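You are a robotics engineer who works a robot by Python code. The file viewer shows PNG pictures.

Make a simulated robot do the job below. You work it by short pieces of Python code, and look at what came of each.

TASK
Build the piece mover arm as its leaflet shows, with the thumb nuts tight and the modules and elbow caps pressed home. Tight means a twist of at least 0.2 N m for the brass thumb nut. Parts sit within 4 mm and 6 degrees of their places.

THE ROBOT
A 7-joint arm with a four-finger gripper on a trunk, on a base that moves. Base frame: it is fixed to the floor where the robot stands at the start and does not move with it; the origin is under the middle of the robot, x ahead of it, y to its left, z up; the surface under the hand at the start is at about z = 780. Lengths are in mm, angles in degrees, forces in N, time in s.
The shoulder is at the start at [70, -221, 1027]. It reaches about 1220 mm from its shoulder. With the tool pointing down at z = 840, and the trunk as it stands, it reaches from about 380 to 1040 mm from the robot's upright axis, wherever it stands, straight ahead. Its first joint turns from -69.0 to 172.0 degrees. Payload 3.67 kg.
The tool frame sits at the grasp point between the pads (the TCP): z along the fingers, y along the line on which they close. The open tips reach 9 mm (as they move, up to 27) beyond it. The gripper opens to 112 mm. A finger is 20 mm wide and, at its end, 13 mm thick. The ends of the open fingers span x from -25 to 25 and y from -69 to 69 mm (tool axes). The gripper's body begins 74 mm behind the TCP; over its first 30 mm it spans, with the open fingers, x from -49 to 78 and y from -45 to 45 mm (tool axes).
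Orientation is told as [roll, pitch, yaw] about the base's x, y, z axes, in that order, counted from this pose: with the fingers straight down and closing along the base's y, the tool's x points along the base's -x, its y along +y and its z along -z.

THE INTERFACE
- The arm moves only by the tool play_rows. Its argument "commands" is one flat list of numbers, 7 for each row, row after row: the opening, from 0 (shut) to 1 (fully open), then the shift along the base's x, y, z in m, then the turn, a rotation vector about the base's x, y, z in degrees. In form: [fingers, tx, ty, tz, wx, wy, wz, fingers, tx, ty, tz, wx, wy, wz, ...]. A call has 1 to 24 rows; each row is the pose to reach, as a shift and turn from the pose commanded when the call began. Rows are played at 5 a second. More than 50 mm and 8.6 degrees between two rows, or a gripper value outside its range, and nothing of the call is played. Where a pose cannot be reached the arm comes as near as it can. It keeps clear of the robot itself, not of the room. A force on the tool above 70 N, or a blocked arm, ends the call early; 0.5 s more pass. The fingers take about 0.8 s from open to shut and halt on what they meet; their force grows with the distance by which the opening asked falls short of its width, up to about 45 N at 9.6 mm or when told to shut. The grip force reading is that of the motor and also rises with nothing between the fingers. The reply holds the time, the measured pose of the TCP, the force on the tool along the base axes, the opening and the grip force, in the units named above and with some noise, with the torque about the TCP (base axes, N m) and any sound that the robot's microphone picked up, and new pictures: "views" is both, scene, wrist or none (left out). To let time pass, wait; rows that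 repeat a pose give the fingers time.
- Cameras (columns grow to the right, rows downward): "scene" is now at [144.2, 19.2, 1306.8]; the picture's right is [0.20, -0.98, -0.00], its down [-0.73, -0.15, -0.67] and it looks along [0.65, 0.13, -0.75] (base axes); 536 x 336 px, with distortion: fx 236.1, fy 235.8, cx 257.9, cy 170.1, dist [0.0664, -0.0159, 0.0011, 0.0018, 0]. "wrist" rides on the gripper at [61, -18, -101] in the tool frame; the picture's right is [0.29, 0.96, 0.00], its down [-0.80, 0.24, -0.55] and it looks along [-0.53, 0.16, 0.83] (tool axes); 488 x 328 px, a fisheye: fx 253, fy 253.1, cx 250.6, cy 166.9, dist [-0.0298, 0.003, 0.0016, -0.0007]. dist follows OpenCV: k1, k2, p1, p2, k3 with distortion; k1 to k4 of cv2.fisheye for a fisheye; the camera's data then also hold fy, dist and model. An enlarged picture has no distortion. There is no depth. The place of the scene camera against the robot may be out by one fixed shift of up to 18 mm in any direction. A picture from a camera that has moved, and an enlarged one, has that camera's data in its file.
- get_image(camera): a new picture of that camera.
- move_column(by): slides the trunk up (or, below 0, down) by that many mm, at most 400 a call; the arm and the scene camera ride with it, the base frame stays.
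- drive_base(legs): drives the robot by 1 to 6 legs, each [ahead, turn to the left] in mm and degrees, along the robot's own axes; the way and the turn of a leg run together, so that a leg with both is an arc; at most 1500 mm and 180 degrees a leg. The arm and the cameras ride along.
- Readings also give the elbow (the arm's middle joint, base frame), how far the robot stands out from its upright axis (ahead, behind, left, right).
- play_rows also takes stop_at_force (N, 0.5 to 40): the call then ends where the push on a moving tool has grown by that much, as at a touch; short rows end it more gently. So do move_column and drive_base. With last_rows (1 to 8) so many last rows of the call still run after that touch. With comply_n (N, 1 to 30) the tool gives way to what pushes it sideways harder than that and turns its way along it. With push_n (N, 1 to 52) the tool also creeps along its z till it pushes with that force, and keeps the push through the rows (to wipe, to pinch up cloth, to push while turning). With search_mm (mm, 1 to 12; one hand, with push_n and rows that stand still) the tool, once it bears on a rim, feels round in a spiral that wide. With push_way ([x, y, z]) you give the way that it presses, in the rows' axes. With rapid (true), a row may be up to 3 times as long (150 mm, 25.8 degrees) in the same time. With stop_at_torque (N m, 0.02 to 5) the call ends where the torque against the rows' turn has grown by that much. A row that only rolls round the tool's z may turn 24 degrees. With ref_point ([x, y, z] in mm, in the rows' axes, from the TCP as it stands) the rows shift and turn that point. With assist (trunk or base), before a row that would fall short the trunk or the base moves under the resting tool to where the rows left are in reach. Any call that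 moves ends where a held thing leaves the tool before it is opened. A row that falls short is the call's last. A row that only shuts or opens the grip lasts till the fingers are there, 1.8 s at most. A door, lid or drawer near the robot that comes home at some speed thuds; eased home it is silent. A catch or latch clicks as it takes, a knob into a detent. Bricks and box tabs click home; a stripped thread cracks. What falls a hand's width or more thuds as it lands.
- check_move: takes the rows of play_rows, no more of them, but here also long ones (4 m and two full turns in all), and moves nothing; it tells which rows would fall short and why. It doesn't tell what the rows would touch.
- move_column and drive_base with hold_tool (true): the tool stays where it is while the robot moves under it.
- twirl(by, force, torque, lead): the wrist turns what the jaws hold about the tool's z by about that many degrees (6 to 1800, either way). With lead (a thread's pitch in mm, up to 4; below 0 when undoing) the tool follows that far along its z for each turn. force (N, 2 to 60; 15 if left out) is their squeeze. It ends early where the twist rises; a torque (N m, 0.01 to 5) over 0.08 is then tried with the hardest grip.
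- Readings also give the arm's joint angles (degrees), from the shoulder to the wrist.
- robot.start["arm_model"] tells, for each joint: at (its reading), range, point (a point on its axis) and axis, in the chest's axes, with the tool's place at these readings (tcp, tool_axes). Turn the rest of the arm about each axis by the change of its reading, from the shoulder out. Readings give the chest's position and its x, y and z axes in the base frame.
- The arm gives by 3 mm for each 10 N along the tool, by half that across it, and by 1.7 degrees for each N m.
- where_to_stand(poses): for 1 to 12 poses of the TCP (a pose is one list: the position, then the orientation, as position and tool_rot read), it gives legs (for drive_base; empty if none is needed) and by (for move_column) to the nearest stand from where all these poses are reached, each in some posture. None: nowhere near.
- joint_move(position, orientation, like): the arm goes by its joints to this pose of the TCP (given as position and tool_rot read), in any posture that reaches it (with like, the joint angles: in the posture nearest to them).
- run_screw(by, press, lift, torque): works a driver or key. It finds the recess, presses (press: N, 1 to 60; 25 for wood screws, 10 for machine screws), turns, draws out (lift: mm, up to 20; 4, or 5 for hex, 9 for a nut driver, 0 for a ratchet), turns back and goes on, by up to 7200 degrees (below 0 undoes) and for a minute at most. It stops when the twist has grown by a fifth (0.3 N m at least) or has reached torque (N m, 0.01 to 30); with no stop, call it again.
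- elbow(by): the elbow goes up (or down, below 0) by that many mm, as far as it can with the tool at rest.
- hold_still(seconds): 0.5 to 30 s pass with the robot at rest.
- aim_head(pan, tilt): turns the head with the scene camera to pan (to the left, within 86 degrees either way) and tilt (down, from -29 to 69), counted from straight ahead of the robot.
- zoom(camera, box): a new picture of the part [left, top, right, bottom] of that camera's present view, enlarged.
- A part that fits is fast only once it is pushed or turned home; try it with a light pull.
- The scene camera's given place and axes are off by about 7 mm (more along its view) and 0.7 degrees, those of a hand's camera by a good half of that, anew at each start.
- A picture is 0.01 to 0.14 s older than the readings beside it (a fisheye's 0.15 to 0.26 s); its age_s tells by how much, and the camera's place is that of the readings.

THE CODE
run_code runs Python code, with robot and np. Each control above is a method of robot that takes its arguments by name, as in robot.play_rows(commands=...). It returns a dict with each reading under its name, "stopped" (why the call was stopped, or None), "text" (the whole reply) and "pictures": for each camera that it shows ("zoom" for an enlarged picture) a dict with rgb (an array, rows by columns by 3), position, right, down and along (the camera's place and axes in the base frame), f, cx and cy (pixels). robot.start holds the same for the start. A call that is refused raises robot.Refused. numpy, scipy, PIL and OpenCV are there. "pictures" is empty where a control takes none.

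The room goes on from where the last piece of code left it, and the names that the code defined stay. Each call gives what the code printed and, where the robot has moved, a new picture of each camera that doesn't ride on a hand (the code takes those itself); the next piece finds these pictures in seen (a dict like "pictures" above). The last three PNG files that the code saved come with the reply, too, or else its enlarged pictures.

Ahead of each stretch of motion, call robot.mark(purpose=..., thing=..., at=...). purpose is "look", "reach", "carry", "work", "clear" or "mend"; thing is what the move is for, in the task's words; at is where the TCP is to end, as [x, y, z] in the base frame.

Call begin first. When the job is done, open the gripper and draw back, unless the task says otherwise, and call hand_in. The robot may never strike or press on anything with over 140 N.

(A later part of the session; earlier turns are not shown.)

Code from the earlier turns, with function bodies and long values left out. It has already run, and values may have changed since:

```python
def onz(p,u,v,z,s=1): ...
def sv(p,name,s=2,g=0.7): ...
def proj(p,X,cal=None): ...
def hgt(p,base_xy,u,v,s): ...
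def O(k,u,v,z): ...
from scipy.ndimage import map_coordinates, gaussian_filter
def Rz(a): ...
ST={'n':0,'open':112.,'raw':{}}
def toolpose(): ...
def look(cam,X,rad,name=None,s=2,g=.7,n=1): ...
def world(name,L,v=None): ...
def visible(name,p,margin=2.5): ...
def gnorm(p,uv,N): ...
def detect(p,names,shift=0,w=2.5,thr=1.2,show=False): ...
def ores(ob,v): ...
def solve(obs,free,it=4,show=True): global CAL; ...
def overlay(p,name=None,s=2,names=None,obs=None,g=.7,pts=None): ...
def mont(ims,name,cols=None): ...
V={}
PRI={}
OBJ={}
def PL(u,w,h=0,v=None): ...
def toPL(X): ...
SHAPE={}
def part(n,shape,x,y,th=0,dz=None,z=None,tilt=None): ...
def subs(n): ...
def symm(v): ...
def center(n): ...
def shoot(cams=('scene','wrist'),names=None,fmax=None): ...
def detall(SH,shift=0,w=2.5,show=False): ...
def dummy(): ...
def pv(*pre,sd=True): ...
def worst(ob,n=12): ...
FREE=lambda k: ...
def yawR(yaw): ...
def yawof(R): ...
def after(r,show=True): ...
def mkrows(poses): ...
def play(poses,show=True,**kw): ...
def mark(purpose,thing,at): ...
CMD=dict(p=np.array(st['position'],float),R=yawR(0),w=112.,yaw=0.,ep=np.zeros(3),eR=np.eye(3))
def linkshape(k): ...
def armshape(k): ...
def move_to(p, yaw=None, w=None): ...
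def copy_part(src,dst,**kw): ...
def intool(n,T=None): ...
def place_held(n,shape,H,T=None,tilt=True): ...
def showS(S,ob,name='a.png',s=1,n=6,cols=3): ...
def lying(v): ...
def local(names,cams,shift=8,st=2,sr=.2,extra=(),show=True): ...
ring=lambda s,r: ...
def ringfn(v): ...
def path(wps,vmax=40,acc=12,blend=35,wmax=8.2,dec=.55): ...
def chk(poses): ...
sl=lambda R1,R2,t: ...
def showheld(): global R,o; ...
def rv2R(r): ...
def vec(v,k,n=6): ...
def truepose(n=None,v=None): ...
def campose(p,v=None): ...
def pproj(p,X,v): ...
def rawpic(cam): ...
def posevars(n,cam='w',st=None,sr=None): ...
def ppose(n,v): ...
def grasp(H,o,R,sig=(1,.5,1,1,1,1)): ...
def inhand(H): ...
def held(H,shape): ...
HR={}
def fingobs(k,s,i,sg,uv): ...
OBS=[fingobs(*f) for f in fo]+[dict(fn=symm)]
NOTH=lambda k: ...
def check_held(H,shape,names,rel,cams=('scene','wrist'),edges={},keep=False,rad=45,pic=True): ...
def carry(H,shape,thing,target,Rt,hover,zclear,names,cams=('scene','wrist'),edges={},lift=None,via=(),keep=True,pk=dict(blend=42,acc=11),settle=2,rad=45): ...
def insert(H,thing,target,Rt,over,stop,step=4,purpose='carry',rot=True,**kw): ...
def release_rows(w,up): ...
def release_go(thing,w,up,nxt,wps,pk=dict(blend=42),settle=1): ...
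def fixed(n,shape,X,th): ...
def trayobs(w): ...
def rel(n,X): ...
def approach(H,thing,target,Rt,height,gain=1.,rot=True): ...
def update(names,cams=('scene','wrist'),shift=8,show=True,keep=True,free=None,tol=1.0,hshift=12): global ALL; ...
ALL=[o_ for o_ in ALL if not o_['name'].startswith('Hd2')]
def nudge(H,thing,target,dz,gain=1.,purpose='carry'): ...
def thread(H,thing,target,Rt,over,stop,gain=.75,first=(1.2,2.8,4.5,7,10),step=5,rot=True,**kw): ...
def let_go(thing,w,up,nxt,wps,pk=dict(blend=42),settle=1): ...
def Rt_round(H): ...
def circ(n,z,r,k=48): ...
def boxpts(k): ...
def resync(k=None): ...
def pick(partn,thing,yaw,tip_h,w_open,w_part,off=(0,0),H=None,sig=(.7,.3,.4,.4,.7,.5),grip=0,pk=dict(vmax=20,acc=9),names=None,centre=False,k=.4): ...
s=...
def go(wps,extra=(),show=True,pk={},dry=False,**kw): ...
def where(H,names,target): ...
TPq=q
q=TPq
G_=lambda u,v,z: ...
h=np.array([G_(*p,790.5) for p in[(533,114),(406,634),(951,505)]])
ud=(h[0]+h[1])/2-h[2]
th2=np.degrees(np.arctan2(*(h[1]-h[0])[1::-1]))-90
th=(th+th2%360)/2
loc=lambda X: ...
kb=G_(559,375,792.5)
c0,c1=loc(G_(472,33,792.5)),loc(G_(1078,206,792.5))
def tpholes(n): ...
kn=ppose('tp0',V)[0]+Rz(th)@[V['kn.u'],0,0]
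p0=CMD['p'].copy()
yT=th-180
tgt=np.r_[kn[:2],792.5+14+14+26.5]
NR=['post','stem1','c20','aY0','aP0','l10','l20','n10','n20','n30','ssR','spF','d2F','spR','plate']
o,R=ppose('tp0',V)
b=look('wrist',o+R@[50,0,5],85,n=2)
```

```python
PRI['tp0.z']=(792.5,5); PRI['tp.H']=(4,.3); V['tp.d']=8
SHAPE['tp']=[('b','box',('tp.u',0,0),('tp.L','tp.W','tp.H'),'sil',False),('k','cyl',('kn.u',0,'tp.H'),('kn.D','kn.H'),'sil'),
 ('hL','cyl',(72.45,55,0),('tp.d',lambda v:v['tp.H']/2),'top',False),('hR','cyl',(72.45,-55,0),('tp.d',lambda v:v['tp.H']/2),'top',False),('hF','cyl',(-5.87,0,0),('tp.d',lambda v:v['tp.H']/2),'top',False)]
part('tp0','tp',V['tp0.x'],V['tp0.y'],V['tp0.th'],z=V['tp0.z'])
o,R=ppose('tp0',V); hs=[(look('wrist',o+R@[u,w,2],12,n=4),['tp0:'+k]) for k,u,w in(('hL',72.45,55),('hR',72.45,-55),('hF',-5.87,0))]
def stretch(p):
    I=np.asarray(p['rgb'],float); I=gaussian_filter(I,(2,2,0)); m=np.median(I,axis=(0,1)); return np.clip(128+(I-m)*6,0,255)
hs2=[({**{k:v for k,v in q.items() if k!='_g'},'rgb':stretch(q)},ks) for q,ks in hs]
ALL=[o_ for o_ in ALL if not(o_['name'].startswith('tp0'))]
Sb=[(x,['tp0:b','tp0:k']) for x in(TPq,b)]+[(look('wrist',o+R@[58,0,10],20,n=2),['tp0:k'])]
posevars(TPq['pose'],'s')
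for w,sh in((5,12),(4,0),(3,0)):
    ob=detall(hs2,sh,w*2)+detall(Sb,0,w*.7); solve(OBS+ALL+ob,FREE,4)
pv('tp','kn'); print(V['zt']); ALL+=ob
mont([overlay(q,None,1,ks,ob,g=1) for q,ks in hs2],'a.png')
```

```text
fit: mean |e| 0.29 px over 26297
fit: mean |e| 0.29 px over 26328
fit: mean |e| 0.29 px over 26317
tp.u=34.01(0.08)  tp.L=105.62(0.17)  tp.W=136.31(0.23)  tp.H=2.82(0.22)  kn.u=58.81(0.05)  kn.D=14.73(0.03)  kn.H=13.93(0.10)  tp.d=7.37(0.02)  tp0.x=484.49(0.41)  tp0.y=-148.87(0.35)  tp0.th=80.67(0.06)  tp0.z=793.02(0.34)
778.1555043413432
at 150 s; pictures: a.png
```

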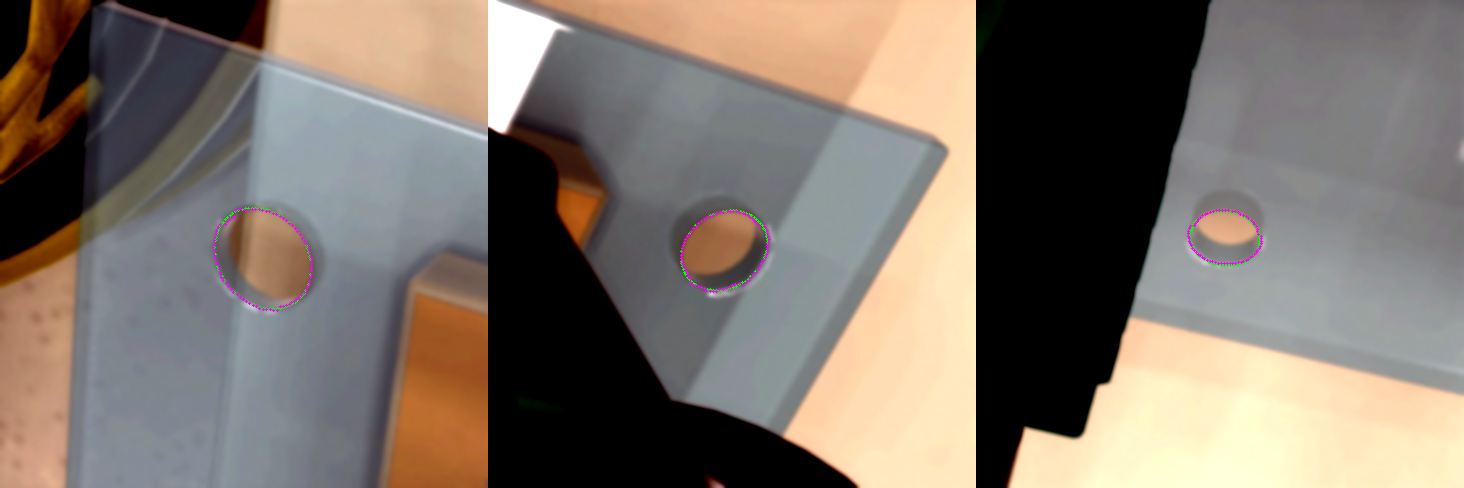

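```python
SHAPE['tp'][2:]=[(k,'cyl',(u,w,0),('tp.d','tp.H'),'top',False) for k,u,w in(('hL',72.45,55),('hR',72.45,-55),('hF',-5.87,0))]
PRI['tp.H']=(4,.15); V['tp0.z']-=1.5; V['tp.H']=4
part('tp0','tp',V['tp0.x'],V['tp0.y'],V['tp0.th'],z=V['tp0.z'])
solve(OBS+ALL,FREE,5); pv('tp','kn')
r=pick('tp0','top plate',V['tp0.th']-180,V['tp.H']+3.6,22,10.5,off=(V['kn.u'],0),H='Htp',sig=(.5,.5,.5,.7,1.2,1.5),names=['l20','l10','n10','n20','n30','aY0','c20','aP0','post'],pk=dict(vmax=14,acc=7))
print(inhand('Htp'))
n=held('Htp','tp'); o,R=ppose(n,V); b=look('wrist',o+R@[50,0,5],75,n=2); overlay(b,'a.png',1.5,subs(n),g=.8)
```

```text
fit: mean |e| 0.29 px over 26317
tp.u=33.35(0.08)  tp.L=106.03(0.15)  tp.W=137.53(0.19)  tp.H=3.92(0.15)  kn.u=58.32(0.03)  kn.D=14.84(0.03)  kn.H=14.21(0.10)  tp.d=7.36(0.02)  tp0.x=484.65(0.41)  tp0.y=-148.95(0.35)  tp0.th=80.64(0.06)  tp0.z=789.93(0.37)
open 10.6 gf 44.9 F [0.8, -1.0, 0.0] None
in hand [-58.57   1.39  32.35] true-cmd [-1.06  0.44 -1.02]
(array([-58.57,   0.  ,  32.34]), array([[ 1.,  0.,  0.],
       [ 0., -1.,  0.],
       [ 0.,  0., -1.]]))
at 152 s; pictures: scene, a.png
```

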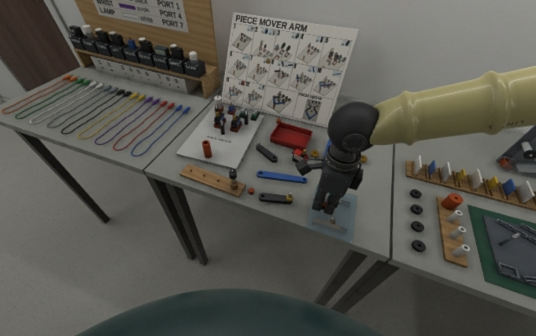

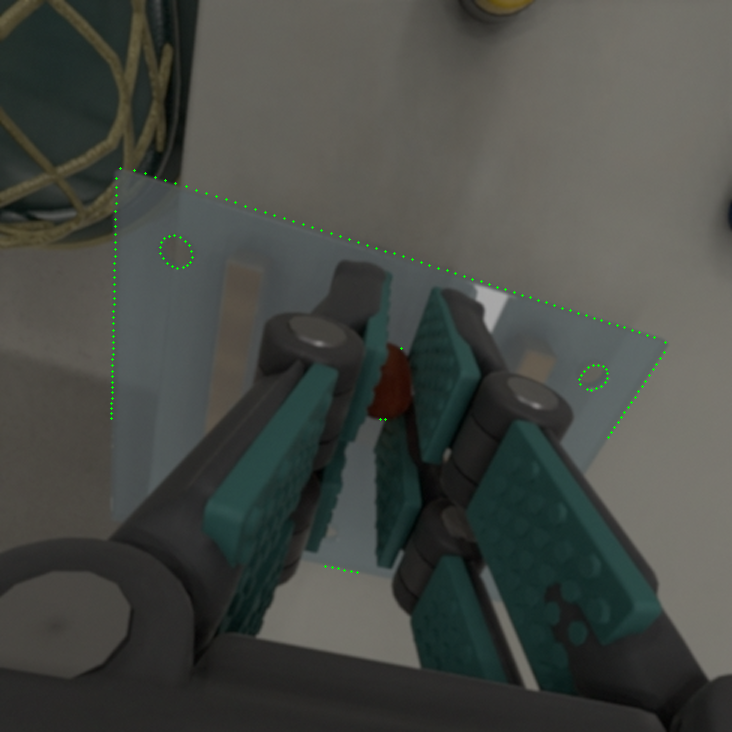

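```python
s=PL(0,0,V['sp.H']); Rt=Rz(V['pth']); Ho,Hr=inhand('Htp'); Ho[0]=-V['kn.u']; grasp('Htp',Ho,Hr,(.5,.5,.5,.7,1.2,1.5)); Rd=Rt@Hr.T; Gd=s-Rd@Ho; p0=CMD['p'].copy(); y0=yawof(CMD['R']); CMD['yaw']=y0; y1=V['pth']-180
mark('carry','top plate',Gd)
r=go([(np.r_[p0[:2],915],y0-3,0),(np.r_[Gd[:2],922],y1+1,0),(Gd+[0,0,24],y1,0)],pk=dict(blend=[40,26],acc=10),extra=[None])
NB=['ps','pumpF','vs','valveF','d1F','d2F','ds1','ds2','post','plate','stem1','aP0','l10','stLt','stRt','stFt','c10']
if not r['stopped']:
    n=held('Htp','tp'); o,R=ppose(n,V); b=look('wrist',o+R@[50,0,5],80,n=2); a=look('scene',o+R@[35,0,0],60,n=2)
    mont([overlay(b,None,1.5,subs(n)+['stLt','stRt'],g=.8),overlay(a,None,1.7,subs(n)+['stLt','stRt','stFt'],g=.8)],'a.png')
```

```text
t 156.5 pos [789.6, 233.3, 882.1] rot [0.0, -0.4, 173.7] F [0.2, 0.0, -1.0] Tq [0.0, -0.02, 0.01] open 10.6 gf 44.6 j7 66.5 chestz 1024.3 | None ["joints allow a turn about the tool's z of: [120.0, -240.0]"]
at 156 s; pictures: scene, a.png
```

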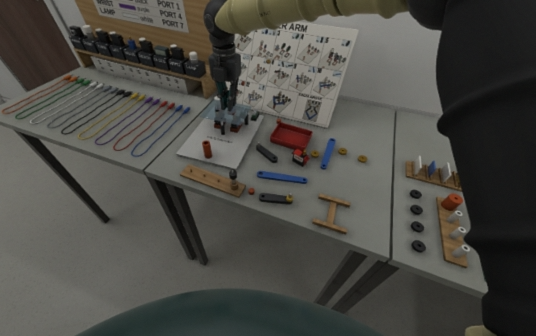

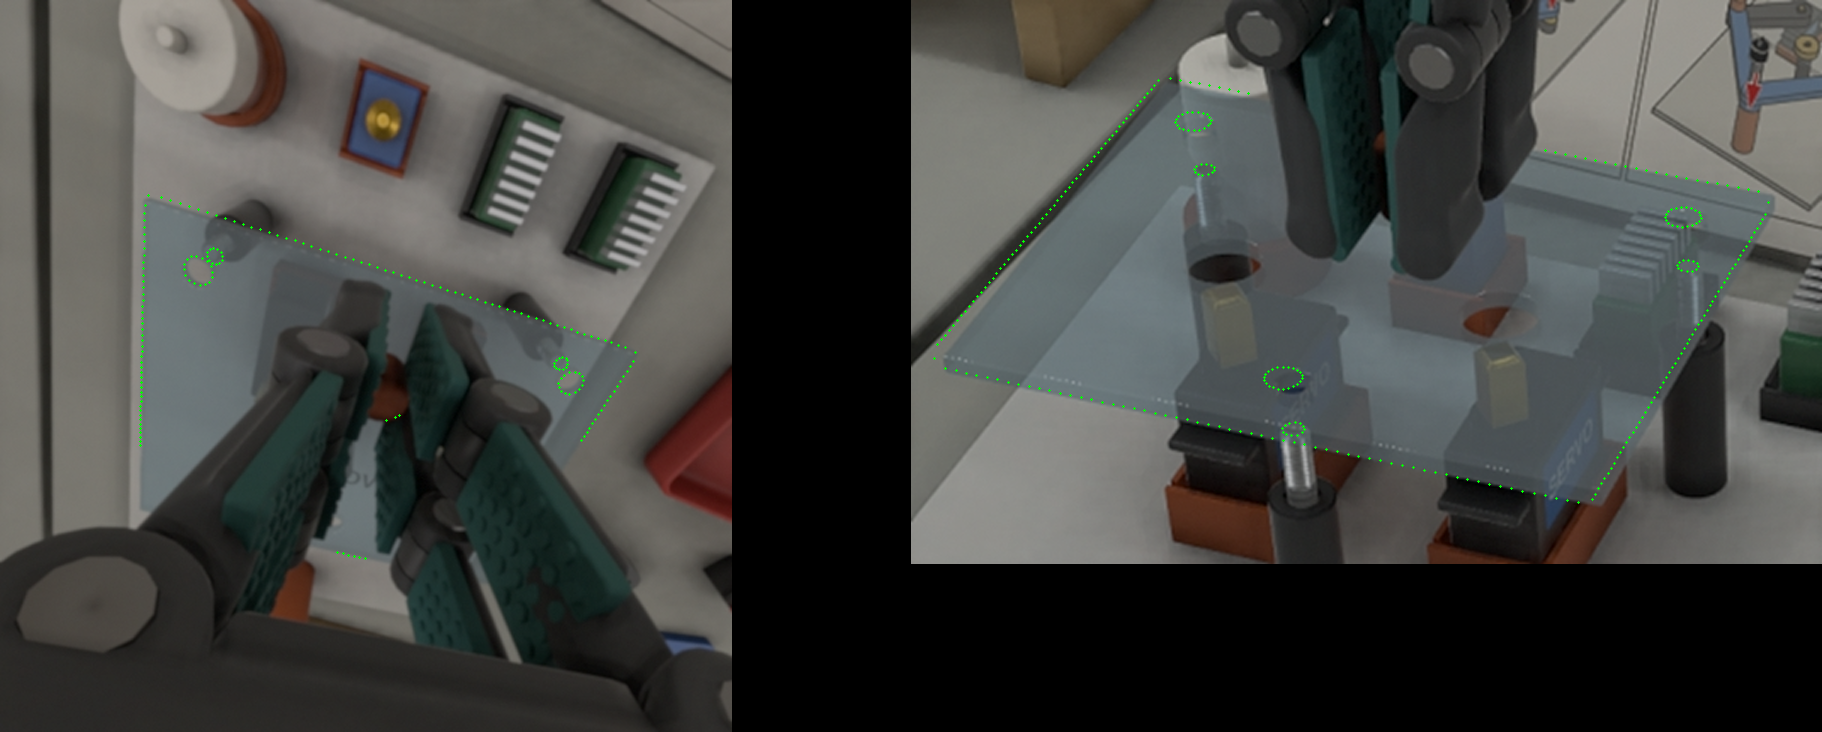

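```python
def tp_measure(pic=True):
    global n
    m=ST['n']; here=lambda k:k.startswith('wp%d_'%m) or k.startswith('sp%d_'%m)
    n=held('Htp','tp'); S0,ob0=update(['ps','pumpF','vs','valveF','d1F','d2F','ds1','ds2','post','stem1','aP0','l10','c10','ssL','ssR','spF'],keep=False,show=False,free=here)
    o,R=ppose(n,V)
    hs=[(look('wrist',o+R@[u,w,2],12,n=3),[n+':'+k]) for k,u,w in(('hL',72.45,55),('hR',72.45,-55))]
    hs2=[({**{k:v for k,v in q.items() if k!='_g'},'rgb':stretch(q)},ks) for q,ks in hs]
    Sb=[(look('wrist',o+R@[70,w,2],45,n=2),[n+':b']) for w in(-45,45)]+[(look('scene',o+R@[u,w,2],32,n=2),[n+':b']) for u,w in((0,-40),(0,40),(70,-50))]
    for w,sh in((5,0),(4,0),(3,0),(2.5,0)):
        ob=detall(hs2,0,w*1.6)+detall(Sb,0,w); solve(ob0+ob,lambda k:here(k) or k.startswith('Htp_'),4,show=False)
    o,R=ppose(n,V); pv('Htp'); print('true',truepose()[0],'cmd',CMD['p'],'yaw',np.degrees(np.arctan2(R[1,0],R[0,0]))-V['pth'],'axis',R[:,2]*57.3)
    for k,u,w in(('stL',72.45,55),('stR',72.45,-55),('stF',-5.87,0)): print(k,toPL(o+R@[u,w,0])-[V[k+'.u'],V[k+'.v'],0])
    if pic: mont([overlay(q,None,1,ks,ob,g=1) for q,ks in hs2]+[overlay(Sb[2][0],None,1,Sb[2][1]+[n+':hF','stFt'],ob)],'a.png')
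    else: dummy()
tp_measure()
```

```text
Htp_0=-58.74(0.01)  Htp_1=0.35(0.02)  Htp_2=32.08(0.07)  Htp_3=0.11(0.04)  Htp_4=-0.26(0.05)  Htp_5=-0.33(0.01)
true [789.1  233.01 882.18] cmd [790.34 233.26 880.95] yaw 0.5868858187843298 axis [ 0.51  0.09 57.3 ]
stL [-2.36 -0.58 62.46]
stR [-1.24 -0.66 62.74]
stF [-1.7  -1.27 63.28]
at 156 s; pictures: a.png
```

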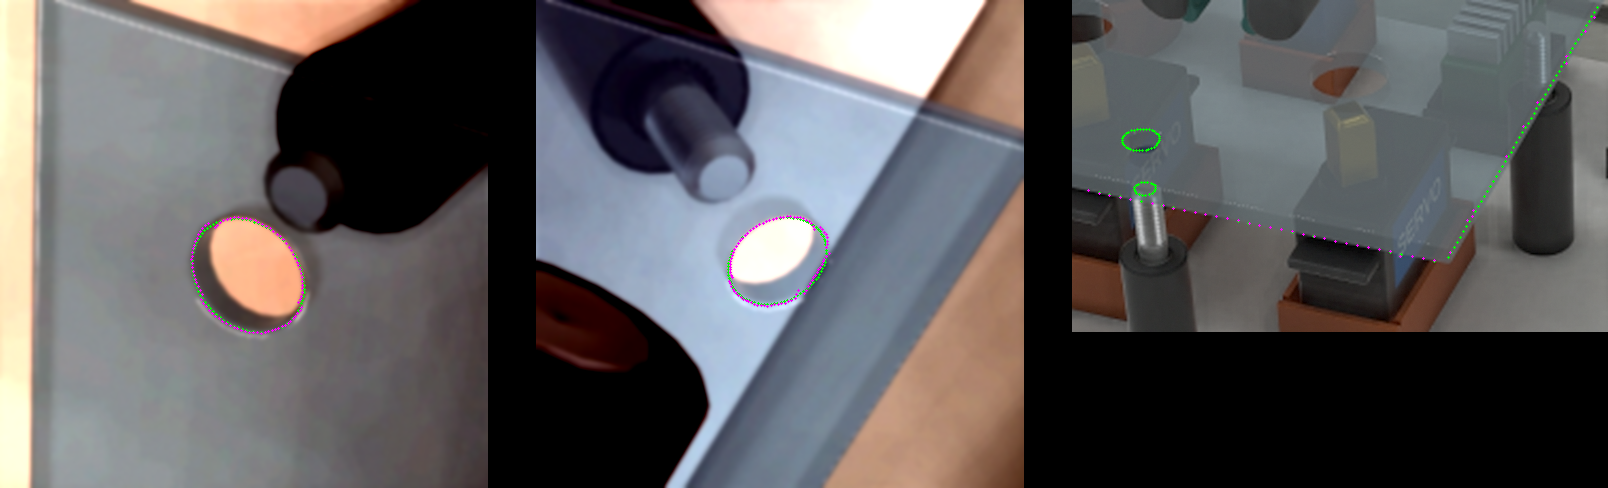

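```python
r=approach('Htp','top plate',s,Rt,55.5-37.5,.8)
tp_measure(False)
```

```text
t 157.3 pos [790.1, 233.2, 874.7] rot [-0.2, 0.1, 173.2] F [-0.4, -0.2, 0.0] Tq [0.0, -0.05, 0.01] open 10.6 gf 44.8 j7 67.2 chestz 1024.3 | None ["joints allow a turn about the tool's z of: [120.0, -240.0]"]
<string>:124: RuntimeWarning: divide by zero encountered in divide
Htp_0=-58.69(0.01)  Htp_1=0.43(0.02)  Htp_2=31.54(0.07)  Htp_3=0.02(0.04)  Htp_4=-0.49(0.06)  Htp_5=-0.42(0.02)
true [790.64 234.19 877.06] cmd [790.32 233.25 874.96] yaw 0.3157237714417702 axis [ 0.49 -0.19 57.3 ]
stL [-0.54  0.93 57.91]
stR [ 0.05  0.85 57.64]
stF [-0.15  0.61 58.48]
at 157 s; pictures: scene, z.png
```

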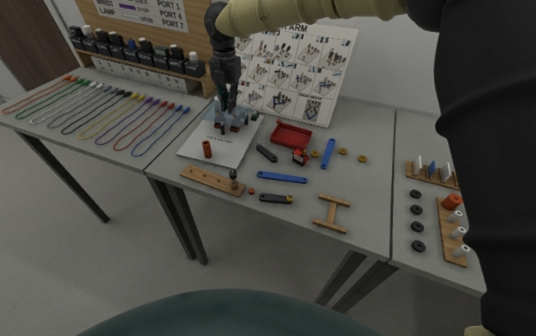

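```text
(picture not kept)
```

```python
r=thread('Htp','top plate',s,Rt,1.5,5,gain=.7,first=(1.2,2.8,4.5,7,10),step=4)
tp_measure(False)
o,R=ppose(n,V); a=look('scene',o+R@[35,0,0],55,n=2); overlay(a,'a.png',2,subs(n),g=.8)
```

```text
t 159.3 pos [790.1, 234.1, 861.8] rot [0.1, 0.8, 172.8] F [-2.1, 0.5, -0.9] Tq [-0.03, 0.02, 0.08] open 10.6 gf 44.7 j7 68.2 chestz 1024.2 | stopped in row 7: the force on the tool changed by as much as was asked; the commanded pose now lies on the row's line, as far along as the tool got ["joints allow a turn about the tool's z of: [120.0, -240.0]", "stopped in row 7: the force on the tool changed by as much as was asked; the commanded pose now lies on the row's line, as far along as the tool got"]
Htp_0=-58.73(0.02)  Htp_1=0.60(0.02)  Htp_2=30.95(0.09)  Htp_3=0.75(0.06)  Htp_4=-1.10(0.07)  Htp_5=-0.37(0.02)
true [791.3  235.19 863.78] cmd [791.99 235.69 862.45] yaw -0.05705649920506328 axis [-0.22 -0.63 57.3 ]
stL [ 1.01  1.59 45.26]
stR [ 0.89  1.51 44.01]
stF [ 1.04  1.77 44.43]
at 159 s; pictures: scene, z.png, a.png
```

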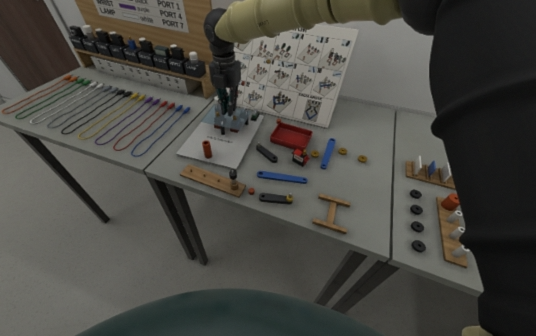

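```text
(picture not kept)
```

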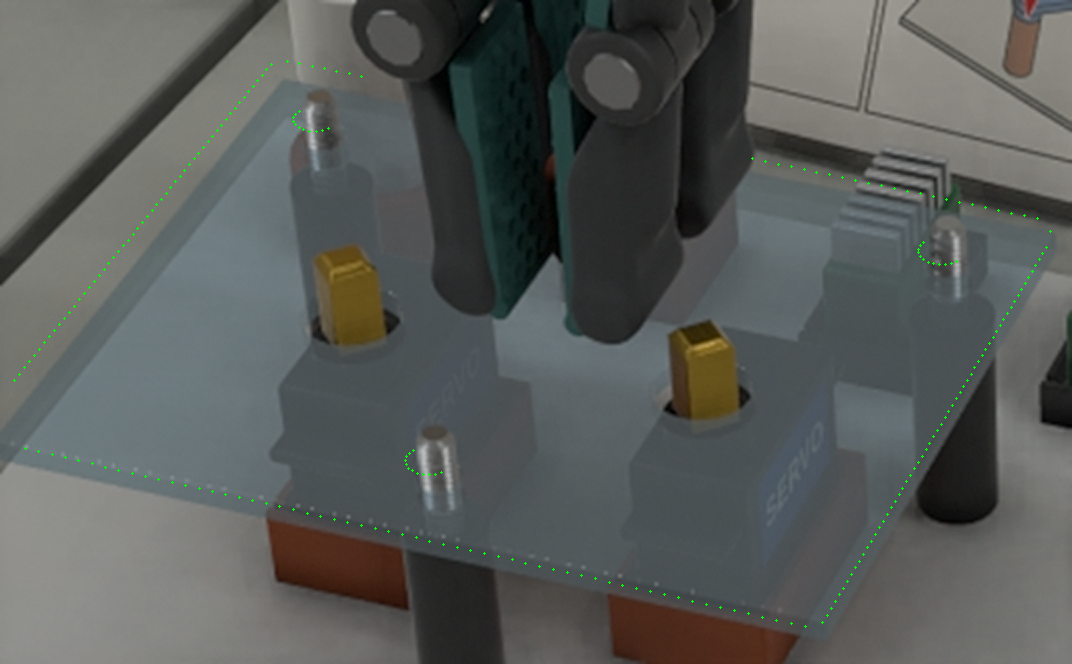

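```python
m=ST['n']
for i in range(6): V['wp%d_%d'%(m,i)]=0; V['sp%d_%d'%(m,i)]=0
grasp('Htp',np.array([-58.7,.4,31.9]),HR['Htp'],(.3,.3,.4,.5,.7,.7))
n=held('Htp','tp'); print(toolpose()[0]); S0,ob0=update(['ps','pumpF','vs','valveF','d1F','d2F','ds1','ds2','post','stem1','aP0','l10','c10'],keep=False,free=lambda k:k.startswith('wp%d_'%m) or k.startswith('sp%d_'%m))
o,R=ppose(n,V); print(toPL(o))
hs=[look('wrist',o+R@[72.45,w,2],14,n=3) for w in(55,-55)]
mont([overlay(q,None,1,[n+':hL',n+':hR','stLt','stRt',n+':b'],g=.6) for q in hs]+[overlay(look('wrist',PL(116,0,10),60),None,1)],'a.png')
```

```text
[791.99 235.69 862.45]
mean|e| 0.47 views s/w 11 ['ps', 'pumpF:m', 'vs', 'valveF:b', 'd1F:b', 'd2F:b', 'ds1', 'ds2', 'post', 'c10:b'] true [791.48 236.26 862.01] cmd [791.99 235.69 862.45]
[('0.92', 'vs', 'wrist', 66, 84), ('0.90', 'ps', 'wrist', 66, 62), ('0.78', 'pumpF:h', 'wrist', 66, 65)]
[ 0.87  3.34 42.15]
at 159 s; pictures: a.png
```

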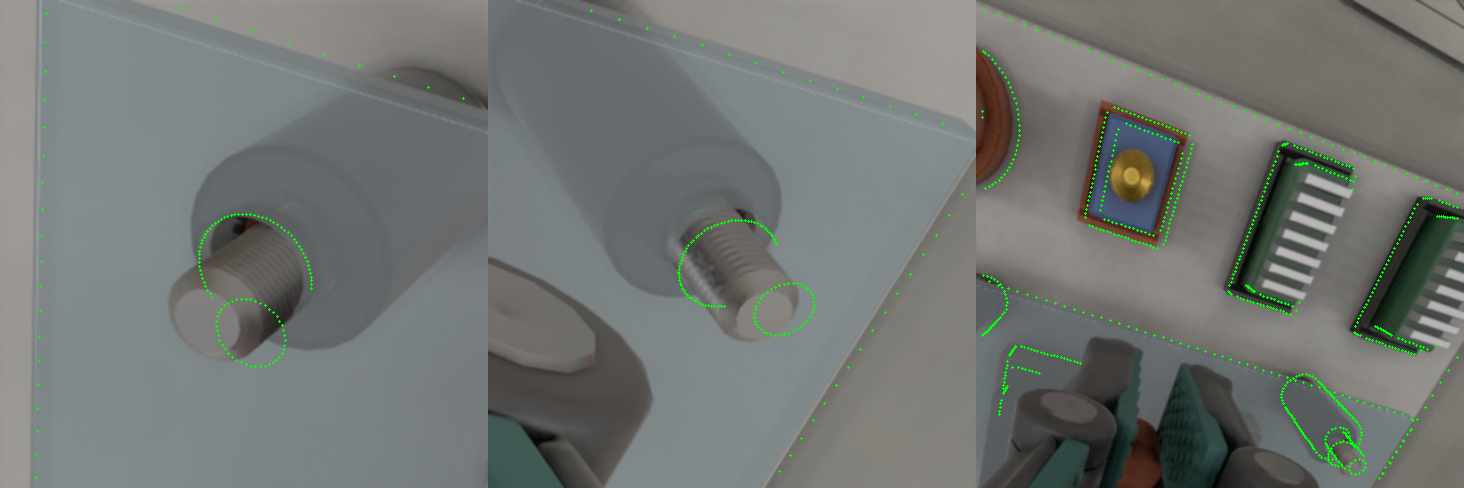

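```python
def plate_shift(show=True):
    m=ST['n']; posevars(m,'s'); here=lambda k:k.startswith('sp%d_'%m)
    off=[k for k in('stem1','aP0','aY0','l10','l20','c10','c20','n10','n20','n30','tray0') if OBJ[subs(k)[0]]['live'] and k!='tray0']
    S1=shoot(('scene',),off)
    for sh,w in((8,3.5),(0,3),(0,2)): ob=detall(S1,sh,w); solve(ob,here,4,show=False)
    S2=shoot(('scene',),['post','ssL','ssR','ds2','ps','plate']); old={k:V[k] for k in('px','py','pth')}
    for sh,w in((8,3.5),(0,3),(0,2)): ob2=detall(S2,sh,w); solve(ob2,['px','py','pth'],4,show=False)
    d={k:round(V[k]-old[k],2) for k in old}; V.update(old)
    if show: print('plate shift',d,'e',np.mean(np.concatenate([np.abs(ores(x,V)*x['sig']) for x in ob])))
    return d
plate_shift()
for i in range(6): V['wp%d_%d'%(m,i)]=0
V['wp%d_0'%m]=-1; V['wp%d_1'%m]=-2
S0,ob0=update(['ps','pumpF','vs','valveF','d1F','d2F','ds1','ds2','c10','stLt','stRt'],('wrist',),keep=False,shift=16,free=lambda k:k.startswith('wp%d_'%m))
o,R=ppose(n,V); print(toPL(o),np.degrees(np.arctan2(R[1,0],R[0,0]))-V['pth'])
mont([overlay(q,None,1,[n+':hL',n+':hR','stLt','stRt',n+':b'],g=.6) for q in hs]+[overlay(look('wrist',PL(116,0,10),60),None,1)],'a.png')
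```

```text
plate shift {'px': np.float64(0.07), 'py': np.float64(-0.24), 'pth': np.float64(-0.1)} e 0.30094511747905606
mean|e| 0.57 views s/w 0 ['ps', 'pumpF:m', 'vs', 'valveF:b', 'd1F:b', 'd2F:b', 'ds1', 'ds2', 'c10:b', 'stLt', 'stRt'] true [791.18 234.13 860.41] cmd [791.99 235.69 862.45]
[('0.87', 'stRt', 'wrist', 66, 19), ('0.82', 'd2F:b', 'wrist', 66, 50), ('0.81', 'valveF:b', 'wrist', 66, 83)]
[ 0.72  0.92 40.7 ] -0.5697725922452772
at 159 s; pictures: a.png
```

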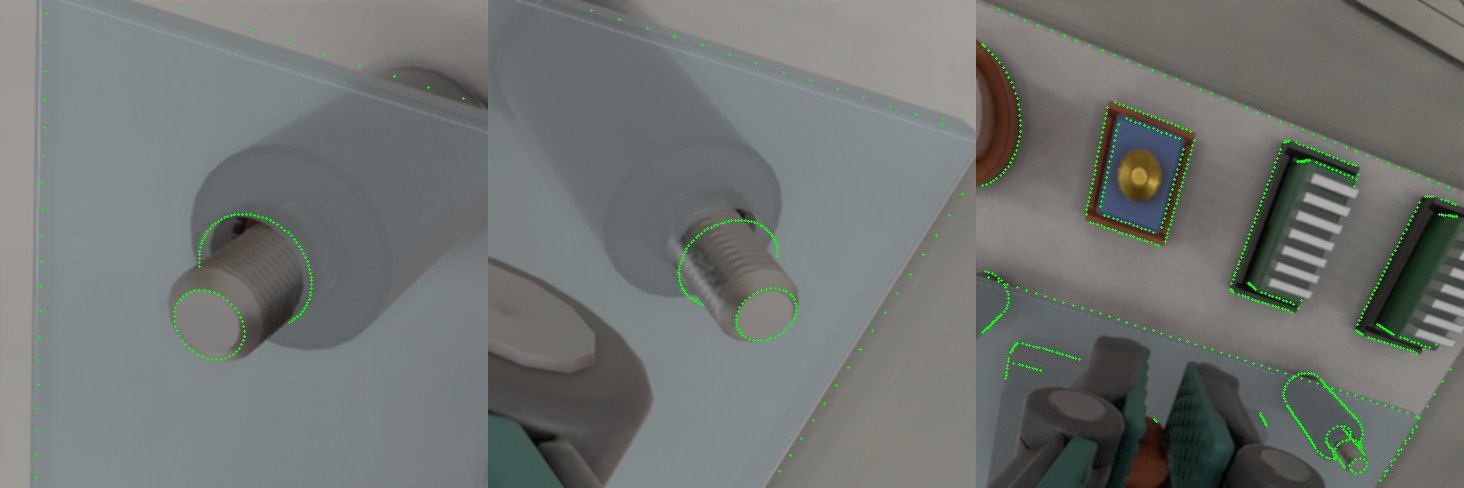

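```python
def coarse(St,n,rng=3.,step=.75):
    D=[]
    for q,ks in St:
        if q['cam']!='wrist': continue
        vs=[(k,*visible(k,q)) for k in ks]; vs=[x for x in vs if len(x[1])]
        if not vs: continue
        X=np.vstack([world(k,L) for k,L,uv,N in vs]); N=np.vstack([x[3] for x in vs]); j=max(1,len(X)//60); X=X[::j];N=N[::j]
        I=255*(np.asarray(q['rgb'],float)/255)**.8; sg=max(1.2,.3*q['f']/np.linalg.norm(X.mean(0)-q['position']))
        q2={'_g':[(gaussian_filter(I[...,c],sg,order=(0,1))*sg,gaussian_filter(I[...,c],sg,order=(1,0))*sg) for c in range(3)]}; D.append((q,q2,X,N))
    if not D: return
    g=np.arange(-rng,rng+.01,step); G=np.array([(a,b,c) for a in g for b in g for c in g]); sc=np.zeros(len(G))
    for q,q2,X,N in D: sc+=np.sqrt(gnorm(q2,proj(q,X[None]-G[:,None]),N[None])).sum(1)
    d=G[np.argmax(sc*(1-.002*(G**2).sum(1)))]
    for i in range(3): V['wp%d_%d'%(n,i)]+=d[i]
def update(names,cams=('scene','wrist'),shift=6,show=True,keep=True,free=None,tol=1.0,hshift=10):
    global ALL
    n=ST['n']; truepose(); posevars(n,'w'); posevars(n,'s'); S=shoot(cams,names); fr=free or FREE
    here=lambda k:k.startswith('wp%d_'%n) or k.startswith('sp%d_'%n)
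    St=[x for x in S if '@' not in x[1][0]]; Sh=[x for x in S if '@' in x[1][0]]
    coarse(St,n)
    ob=sum([detect(q,ks,shift if q['cam']=='scene' else 0,3.5 if q['cam']=='scene' else 5) for q,ks in St],[]); solve(ob,here,4,show=False)
    for i in range(4):
        ob=detall(St,0,[4,3,2,2][i])+sum([detect(q,ks,[hshift if q['cam']=='wrist' else 5,0,0,0][i],[5,5,3,2][i]) for q,ks in Sh],[])
        ob=[o for o in ob if i<3 or np.abs(ores(o,V)*o['sig']).mean()<tol]; solve((OBS+ALL if free is None else [])+ob,fr,3 if i<3 else 4,show=False)
    if keep: ALL=ALL+ob
    ew=[np.abs(ores(o,V)*o['sig']) for o in ob if o['p']['cam']=='wrist']; ST['ew']=(round(float(np.mean(np.concatenate(ew))),2),sum(map(len,ew))) if ew else None
    if show:
        print('wrist e',ST['ew'],[ks[0] for q,ks in S if q['cam']=='wrist'],'true',truepose()[0],'cmd',CMD['p']); worst(ob,3)
    return S,ob
def where(H,names,target):
    n=ST['n']; update(names,keep=False,show=False,free=lambda k:k.startswith('wp%d_'%n) or k.startswith('sp%d_'%n)); o,R=truepose(); Ho,Hr=inhand(H); Rp_=R@Hr
    print('e',ST['ew'],'true',o,'part-target',Rz(V['pth']).T@(o+R@Ho-target),'yaw %.2f'%(np.degrees(np.arctan2(Rp_[1,0],Rp_[0,0]))-V['pth']),'axis',Rp_[:,2]*57.3)
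r=thread('Htp','top plate',s,Rt,2.5,7,gain=1.1,first=(0,.5,2,3.5),step=2)
NT=['ps','pumpF','vs','valveF','d1F','d2F','ds1','ds2','c10','stLt','stRt']
where('Htp',NT,s); n=held('Htp','tp')
o,R=ppose(n,V); a=look('scene',o+R@[35,0,0],55,n=2); overlay(a,'a.png',1.6,subs(n),g=.8)
```

```text
t 160.9 pos [790.4, 232.9, 861.4] rot [-0.2, 0.0, 172.9] F [-0.9, 1.3, 1.2] Tq [-0.04, -0.02, -0.05] open 10.2 gf 44.6 j7 67.5 chestz 1024.2 | stopped in row 5: the force on the tool changed by as much as was asked; the commanded pose now lies on the row's line, as far along as the tool got ["joints allow a turn about the tool's z of: [120.0, -240.0]", "stopped in row 5: the force on the tool changed by as much as was asked; the commanded pose now lies on the row's line, as far along as the tool got"]
e (0.56, 816) true [791.37 232.73 860.43] part-target [ 0.66 -0.4   3.99] yaw -0.37 axis [ 0.06 -0.08 57.3 ]
at 161 s; pictures: scene, a.png
```

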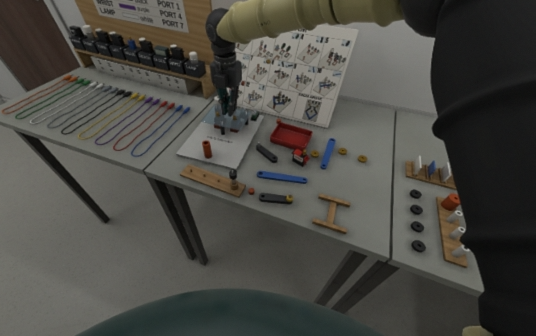

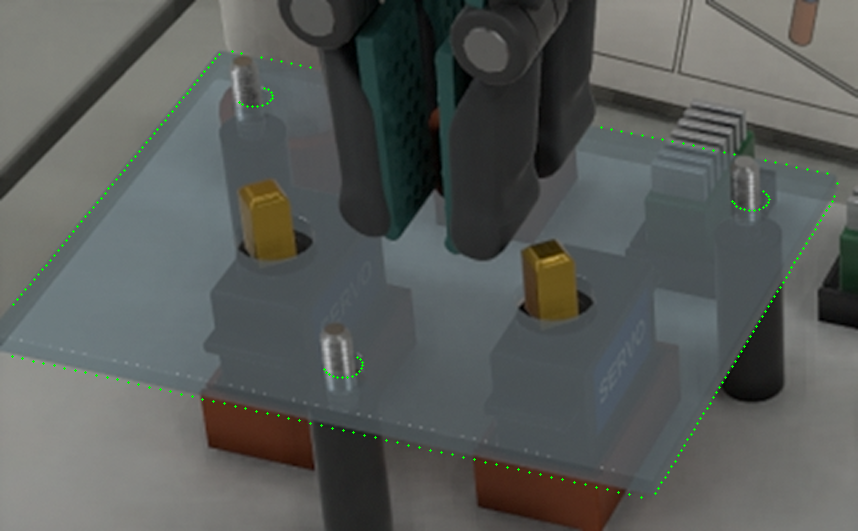

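```python
def tp_direct():
    global n,hs
    m=ST['n']; here=lambda k:k.startswith('wp%d_'%m) or k.startswith('sp%d_'%m); n=held('Htp','tp'); o,R=ppose(n,V)
    S0,ob0=update(NT+['post','stem1','aP0','l10'],keep=False,show=False,free=here)
    Sb=[(look('wrist',o+R@[72,w,2],22,n=3),[n+':b']) for w in(-58,58)]+[(look('wrist',o+R@[80,w,2],30,n=2),[n+':b']) for w in(-25,25)]+[(look('scene',o+R@[u,w,2],32,n=3),[n+':b']) for u,w in((0,-45),(0,45),(70,-50))]
    for w in(6,4,3,2.5):
        ob=detall(Sb,0,w); solve(ob0+ob,lambda k:here(k) or k.startswith('Htp_'),4,show=False)
    o,R=ppose(n,V); pv('Htp'); print('true',truepose()[0],'yaw',np.degrees(np.arctan2(R[1,0],R[0,0]))-V['pth'],'axis',R[:,2]*57.3)
    for k,u,w in(('stL',72.45,55),('stR',72.45,-55),('stF',-5.87,0)): print(k,toPL(o+R@[u,w,0])-[V[k+'.u'],V[k+'.v'],0])
    hs=[look('wrist',o+R@[72.45,w,4],11,n=4) for w in(55,-55)]+[look('scene',o+R@[10,0,4],20,n=4)]
    def st2(q):
        I=gaussian_filter(np.asarray(q['rgb'],float),(1,1,0)); m=np.median(I,axis=(0,1)); return {**q,'rgb':np.clip(128+(I-m)*3,0,255)}
    mont([overlay(st2(q),None,1.1,[n+':hL',n+':hR',n+':hF','stLt','stRt','stFt',n+':b'],g=1) for q in hs],'a.png')
tp_direct()
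```

```text
Htp_0=-58.66(0.01)  Htp_1=0.38(0.02)  Htp_2=31.71(0.06)  Htp_3=0.13(0.04)  Htp_4=-0.37(0.05)  Htp_5=-0.37(0.01)
true [791.52 232.61 860.53] yaw 0.03867748771538082 axis [ 0.55 -0.29 57.3 ]
stL [ 0.71 -0.62 41.4 ]
stR [ 0.76 -0.7  40.98]
stF [ 0.83 -0.56 41.98]
at 161 s; pictures: a.png
```

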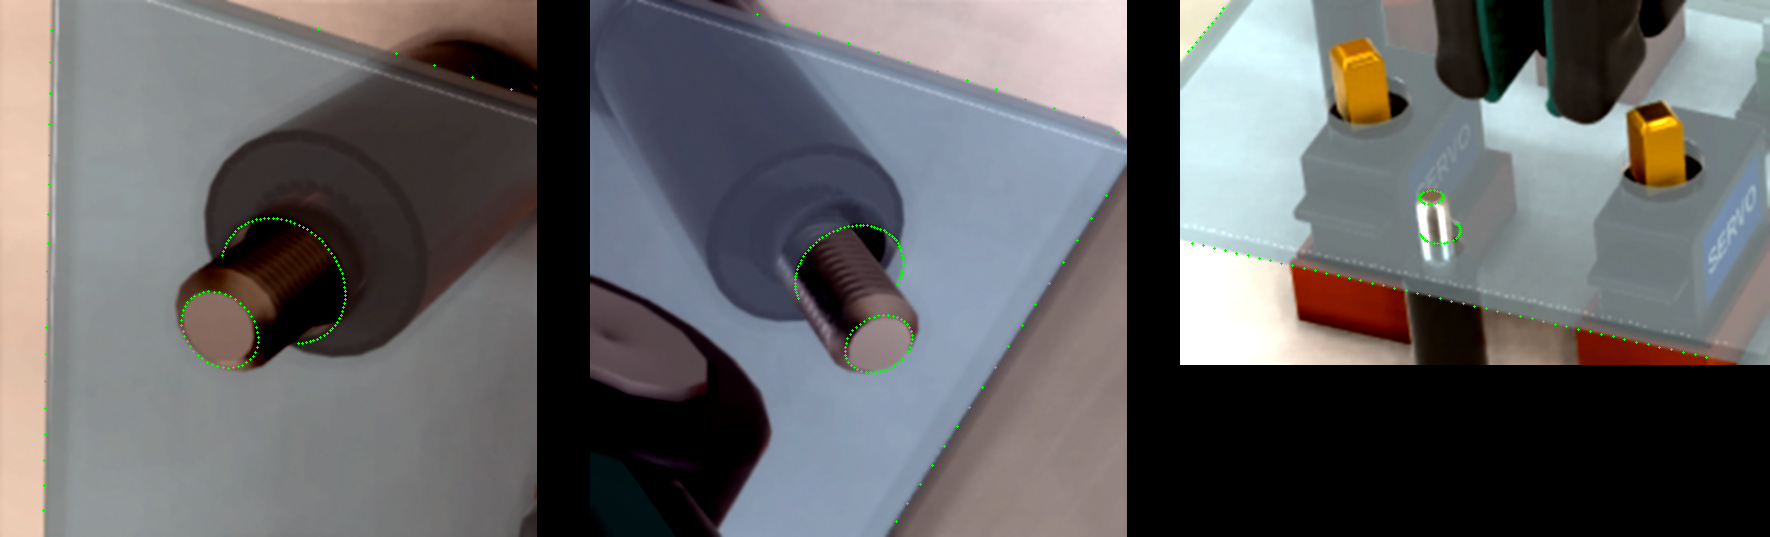

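```python
d=Rz(V['pth'])@[-.85,.7,0]; p0=CMD['p'].copy(); mark('carry','top plate',truepose()[0]+d-[0,0,4])
r=play([(p0+d*.6+[0,0,.4],CMD['R'],0),(p0+d+[0,0,.4],CMD['R'],0)])
tp_direct(); dummy()
```

```text
t 161.3 pos [789.9, 232.7, 861.7] rot [-0.5, 0.1, 172.9] F [0.4, 1.1, -0.7] Tq [0.03, -0.04, -0.02] open 10.2 gf 45.0 j7 67.7 chestz 1024.2 | None ["joints allow a turn about the tool's z of: [120.0, -240.0]"]
Htp_0=-58.68(0.01)  Htp_1=0.39(0.02)  Htp_2=31.67(0.06)  Htp_3=0.15(0.04)  Htp_4=-0.43(0.05)  Htp_5=-0.36(0.01)
true [791.49 232.67 860.44] yaw 0.01701906070556003 axis [ 0.55 -0.29 57.3 ]
stL [ 0.71 -0.59 41.28]
stR [ 0.73 -0.68 40.86]
stF [ 0.82 -0.51 41.87]
at 161 s; pictures: scene, a.png, z.png
```

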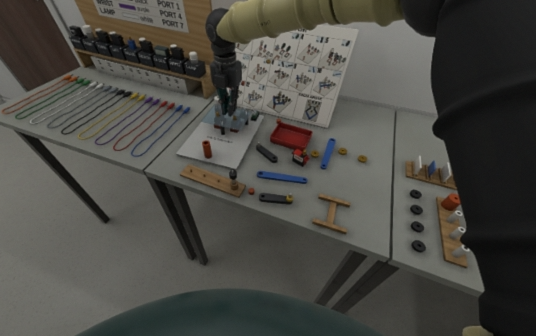

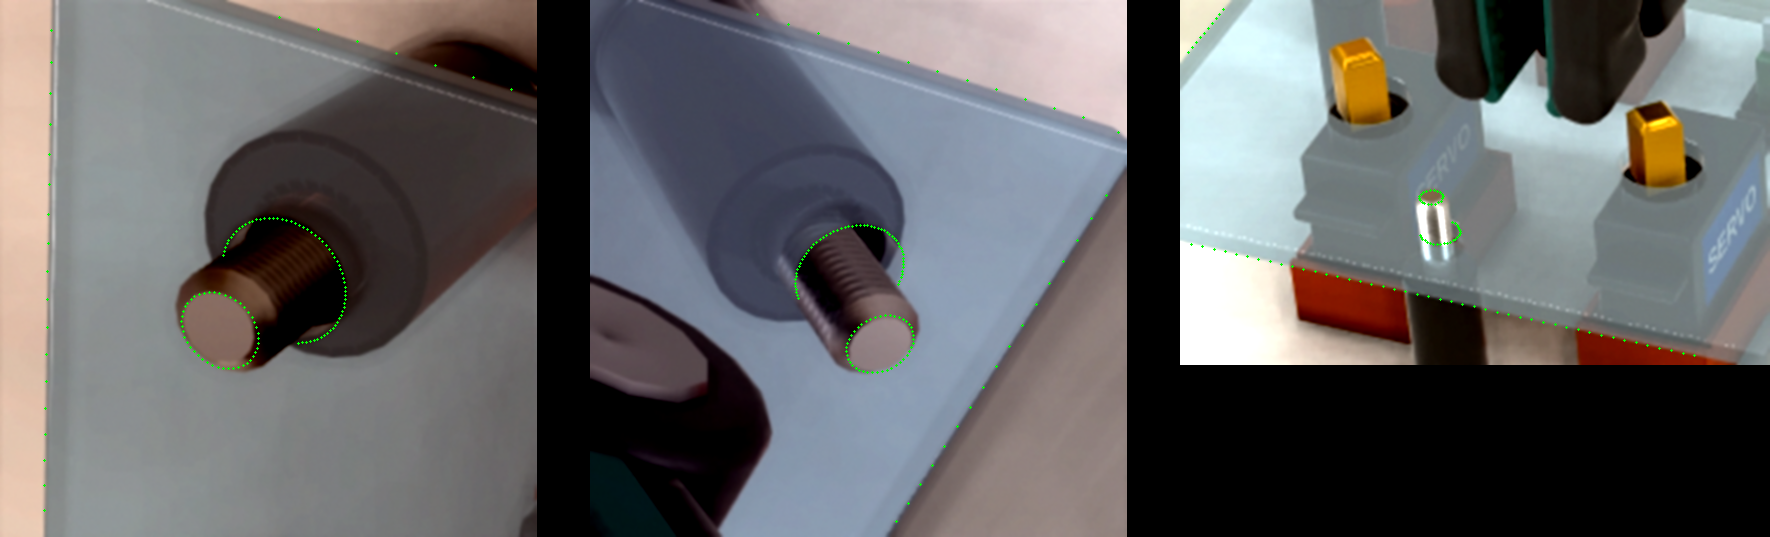

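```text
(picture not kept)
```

```python
d=Rz(V['pth'])@[-.5,.8,0]; p0=CMD['p'].copy(); mark('carry','top plate',truepose()[0]+d-[0,0,4])
r=play([(p0+d-[0,0,z],CMD['R'],0) for z in(0,0.3,1.5,3,4.5,6,7)],stop_at_force=7)
tp_direct(); dummy()
```

```text
t 163.0 pos [789.8, 233.8, 861.9] rot [-0.5, 0.0, 172.9] F [1.6, 1.3, 0.5] Tq [-0.01, -0.02, -0.03] open 10.2 gf 44.6 j7 67.7 chestz 1024.2 | stopped in row 6: the force on the tool changed by as much as was asked; the commanded pose now lies on the row's line, as far along as the tool got ["joints allow a turn about the tool's z of: [120.0, -240.0]", "stopped in row 6: the force on the tool changed by as much as was asked; the commanded pose now lies on the row's line, as far along as the tool got"]
Htp_0=-58.69(0.01)  Htp_1=0.34(0.02)  Htp_2=31.66(0.06)  Htp_3=0.12(0.04)  Htp_4=-0.49(0.05)  Htp_5=-0.36(0.01)
true [790.78 232.56 860.53] yaw 0.0028927567491869866 axis [ 0.63 -0.31 57.3 ]
stL [ 0.01 -0.71 41.31]
stR [-0.01 -0.79 40.86]
stF [ 0.1  -0.61 41.99]
at 163 s; pictures: scene, a.png, z.png
```

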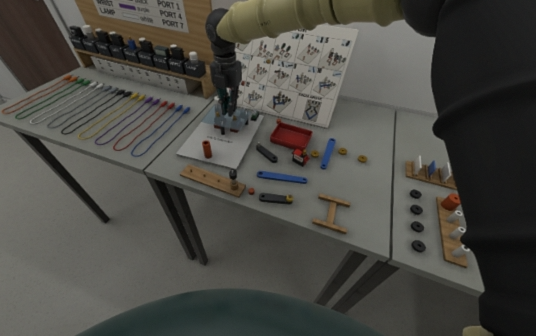

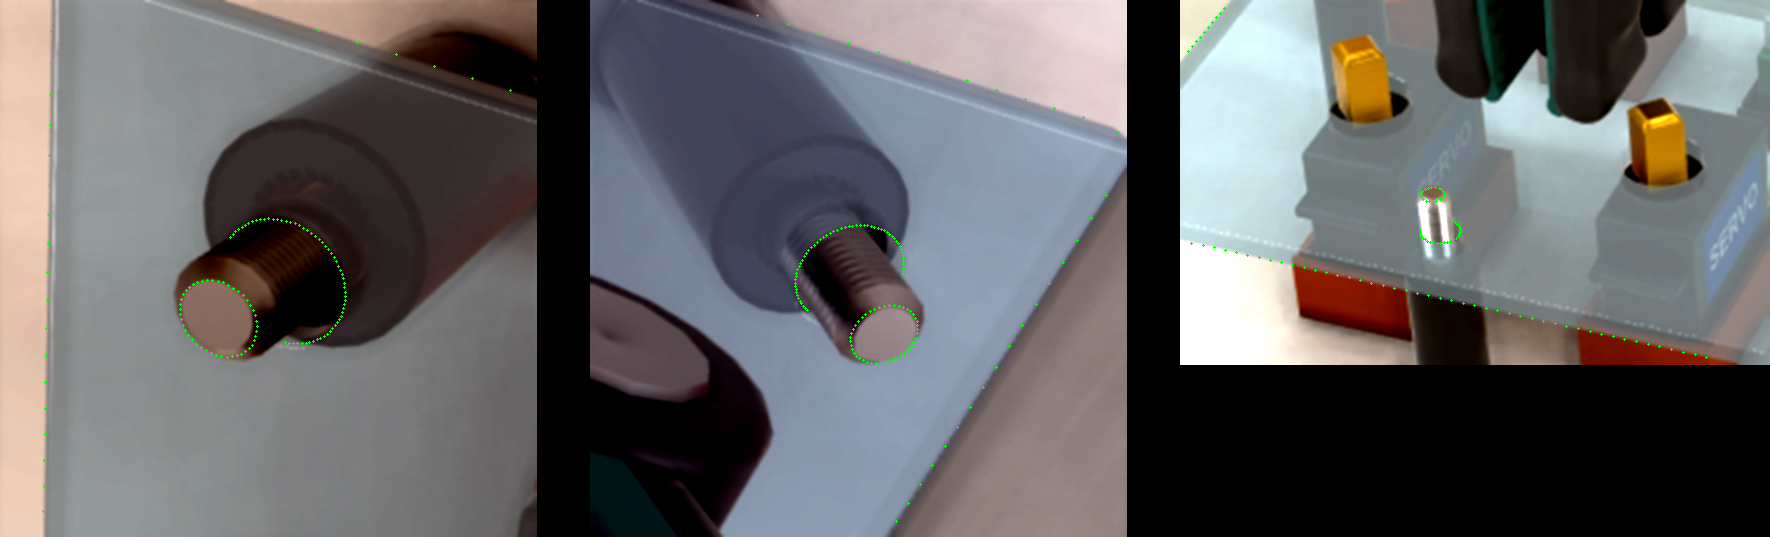

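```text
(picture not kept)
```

```python
p0=CMD['p'].copy(); Rv=Rz(V['pth']); mark('carry','top plate',truepose()[0]+[0,.7,-4])
r=play([(p0+Rv@[.15,w,-z],CMD['R'],0) for w,z in((.6,.5),(1.2,1),(1.7,1.5),(2.1,2),(2.1,3.5),(2.1,5),(2.1,6.5))],stop_at_force=8)
tp_direct(); dummy()
```

```text
t 165.2 pos [788.9, 235.0, 858.6] rot [-0.2, 0.0, 173.0] F [0.2, -2.8, 1.3] Tq [-0.11, -0.04, -0.05] open 10.2 gf 45.2 j7 67.9 chestz 1024.2 | stopped in row 7: the force on the tool changed by as much as was asked; the commanded pose now lies on the row's line, as far along as the tool got ["joints allow a turn about the tool's z of: [120.0, -240.0]", "stopped in row 7: the force on the tool changed by as much as was asked; the commanded pose now lies on the row's line, as far along as the tool got"]
Htp_0=-58.64(0.01)  Htp_1=0.39(0.02)  Htp_2=31.57(0.06)  Htp_3=0.14(0.04)  Htp_4=-0.38(0.05)  Htp_5=-0.35(0.01)
true [790.24 234.1  856.36] yaw -0.043210441496198904 axis [ 0.41 -0.11 57.3 ]
stL [-0.54  0.58 37.24]
stR [-0.64  0.49 37.12]
stF [-0.5   0.74 37.75]
at 165 s; pictures: scene, a.png, z.png
```

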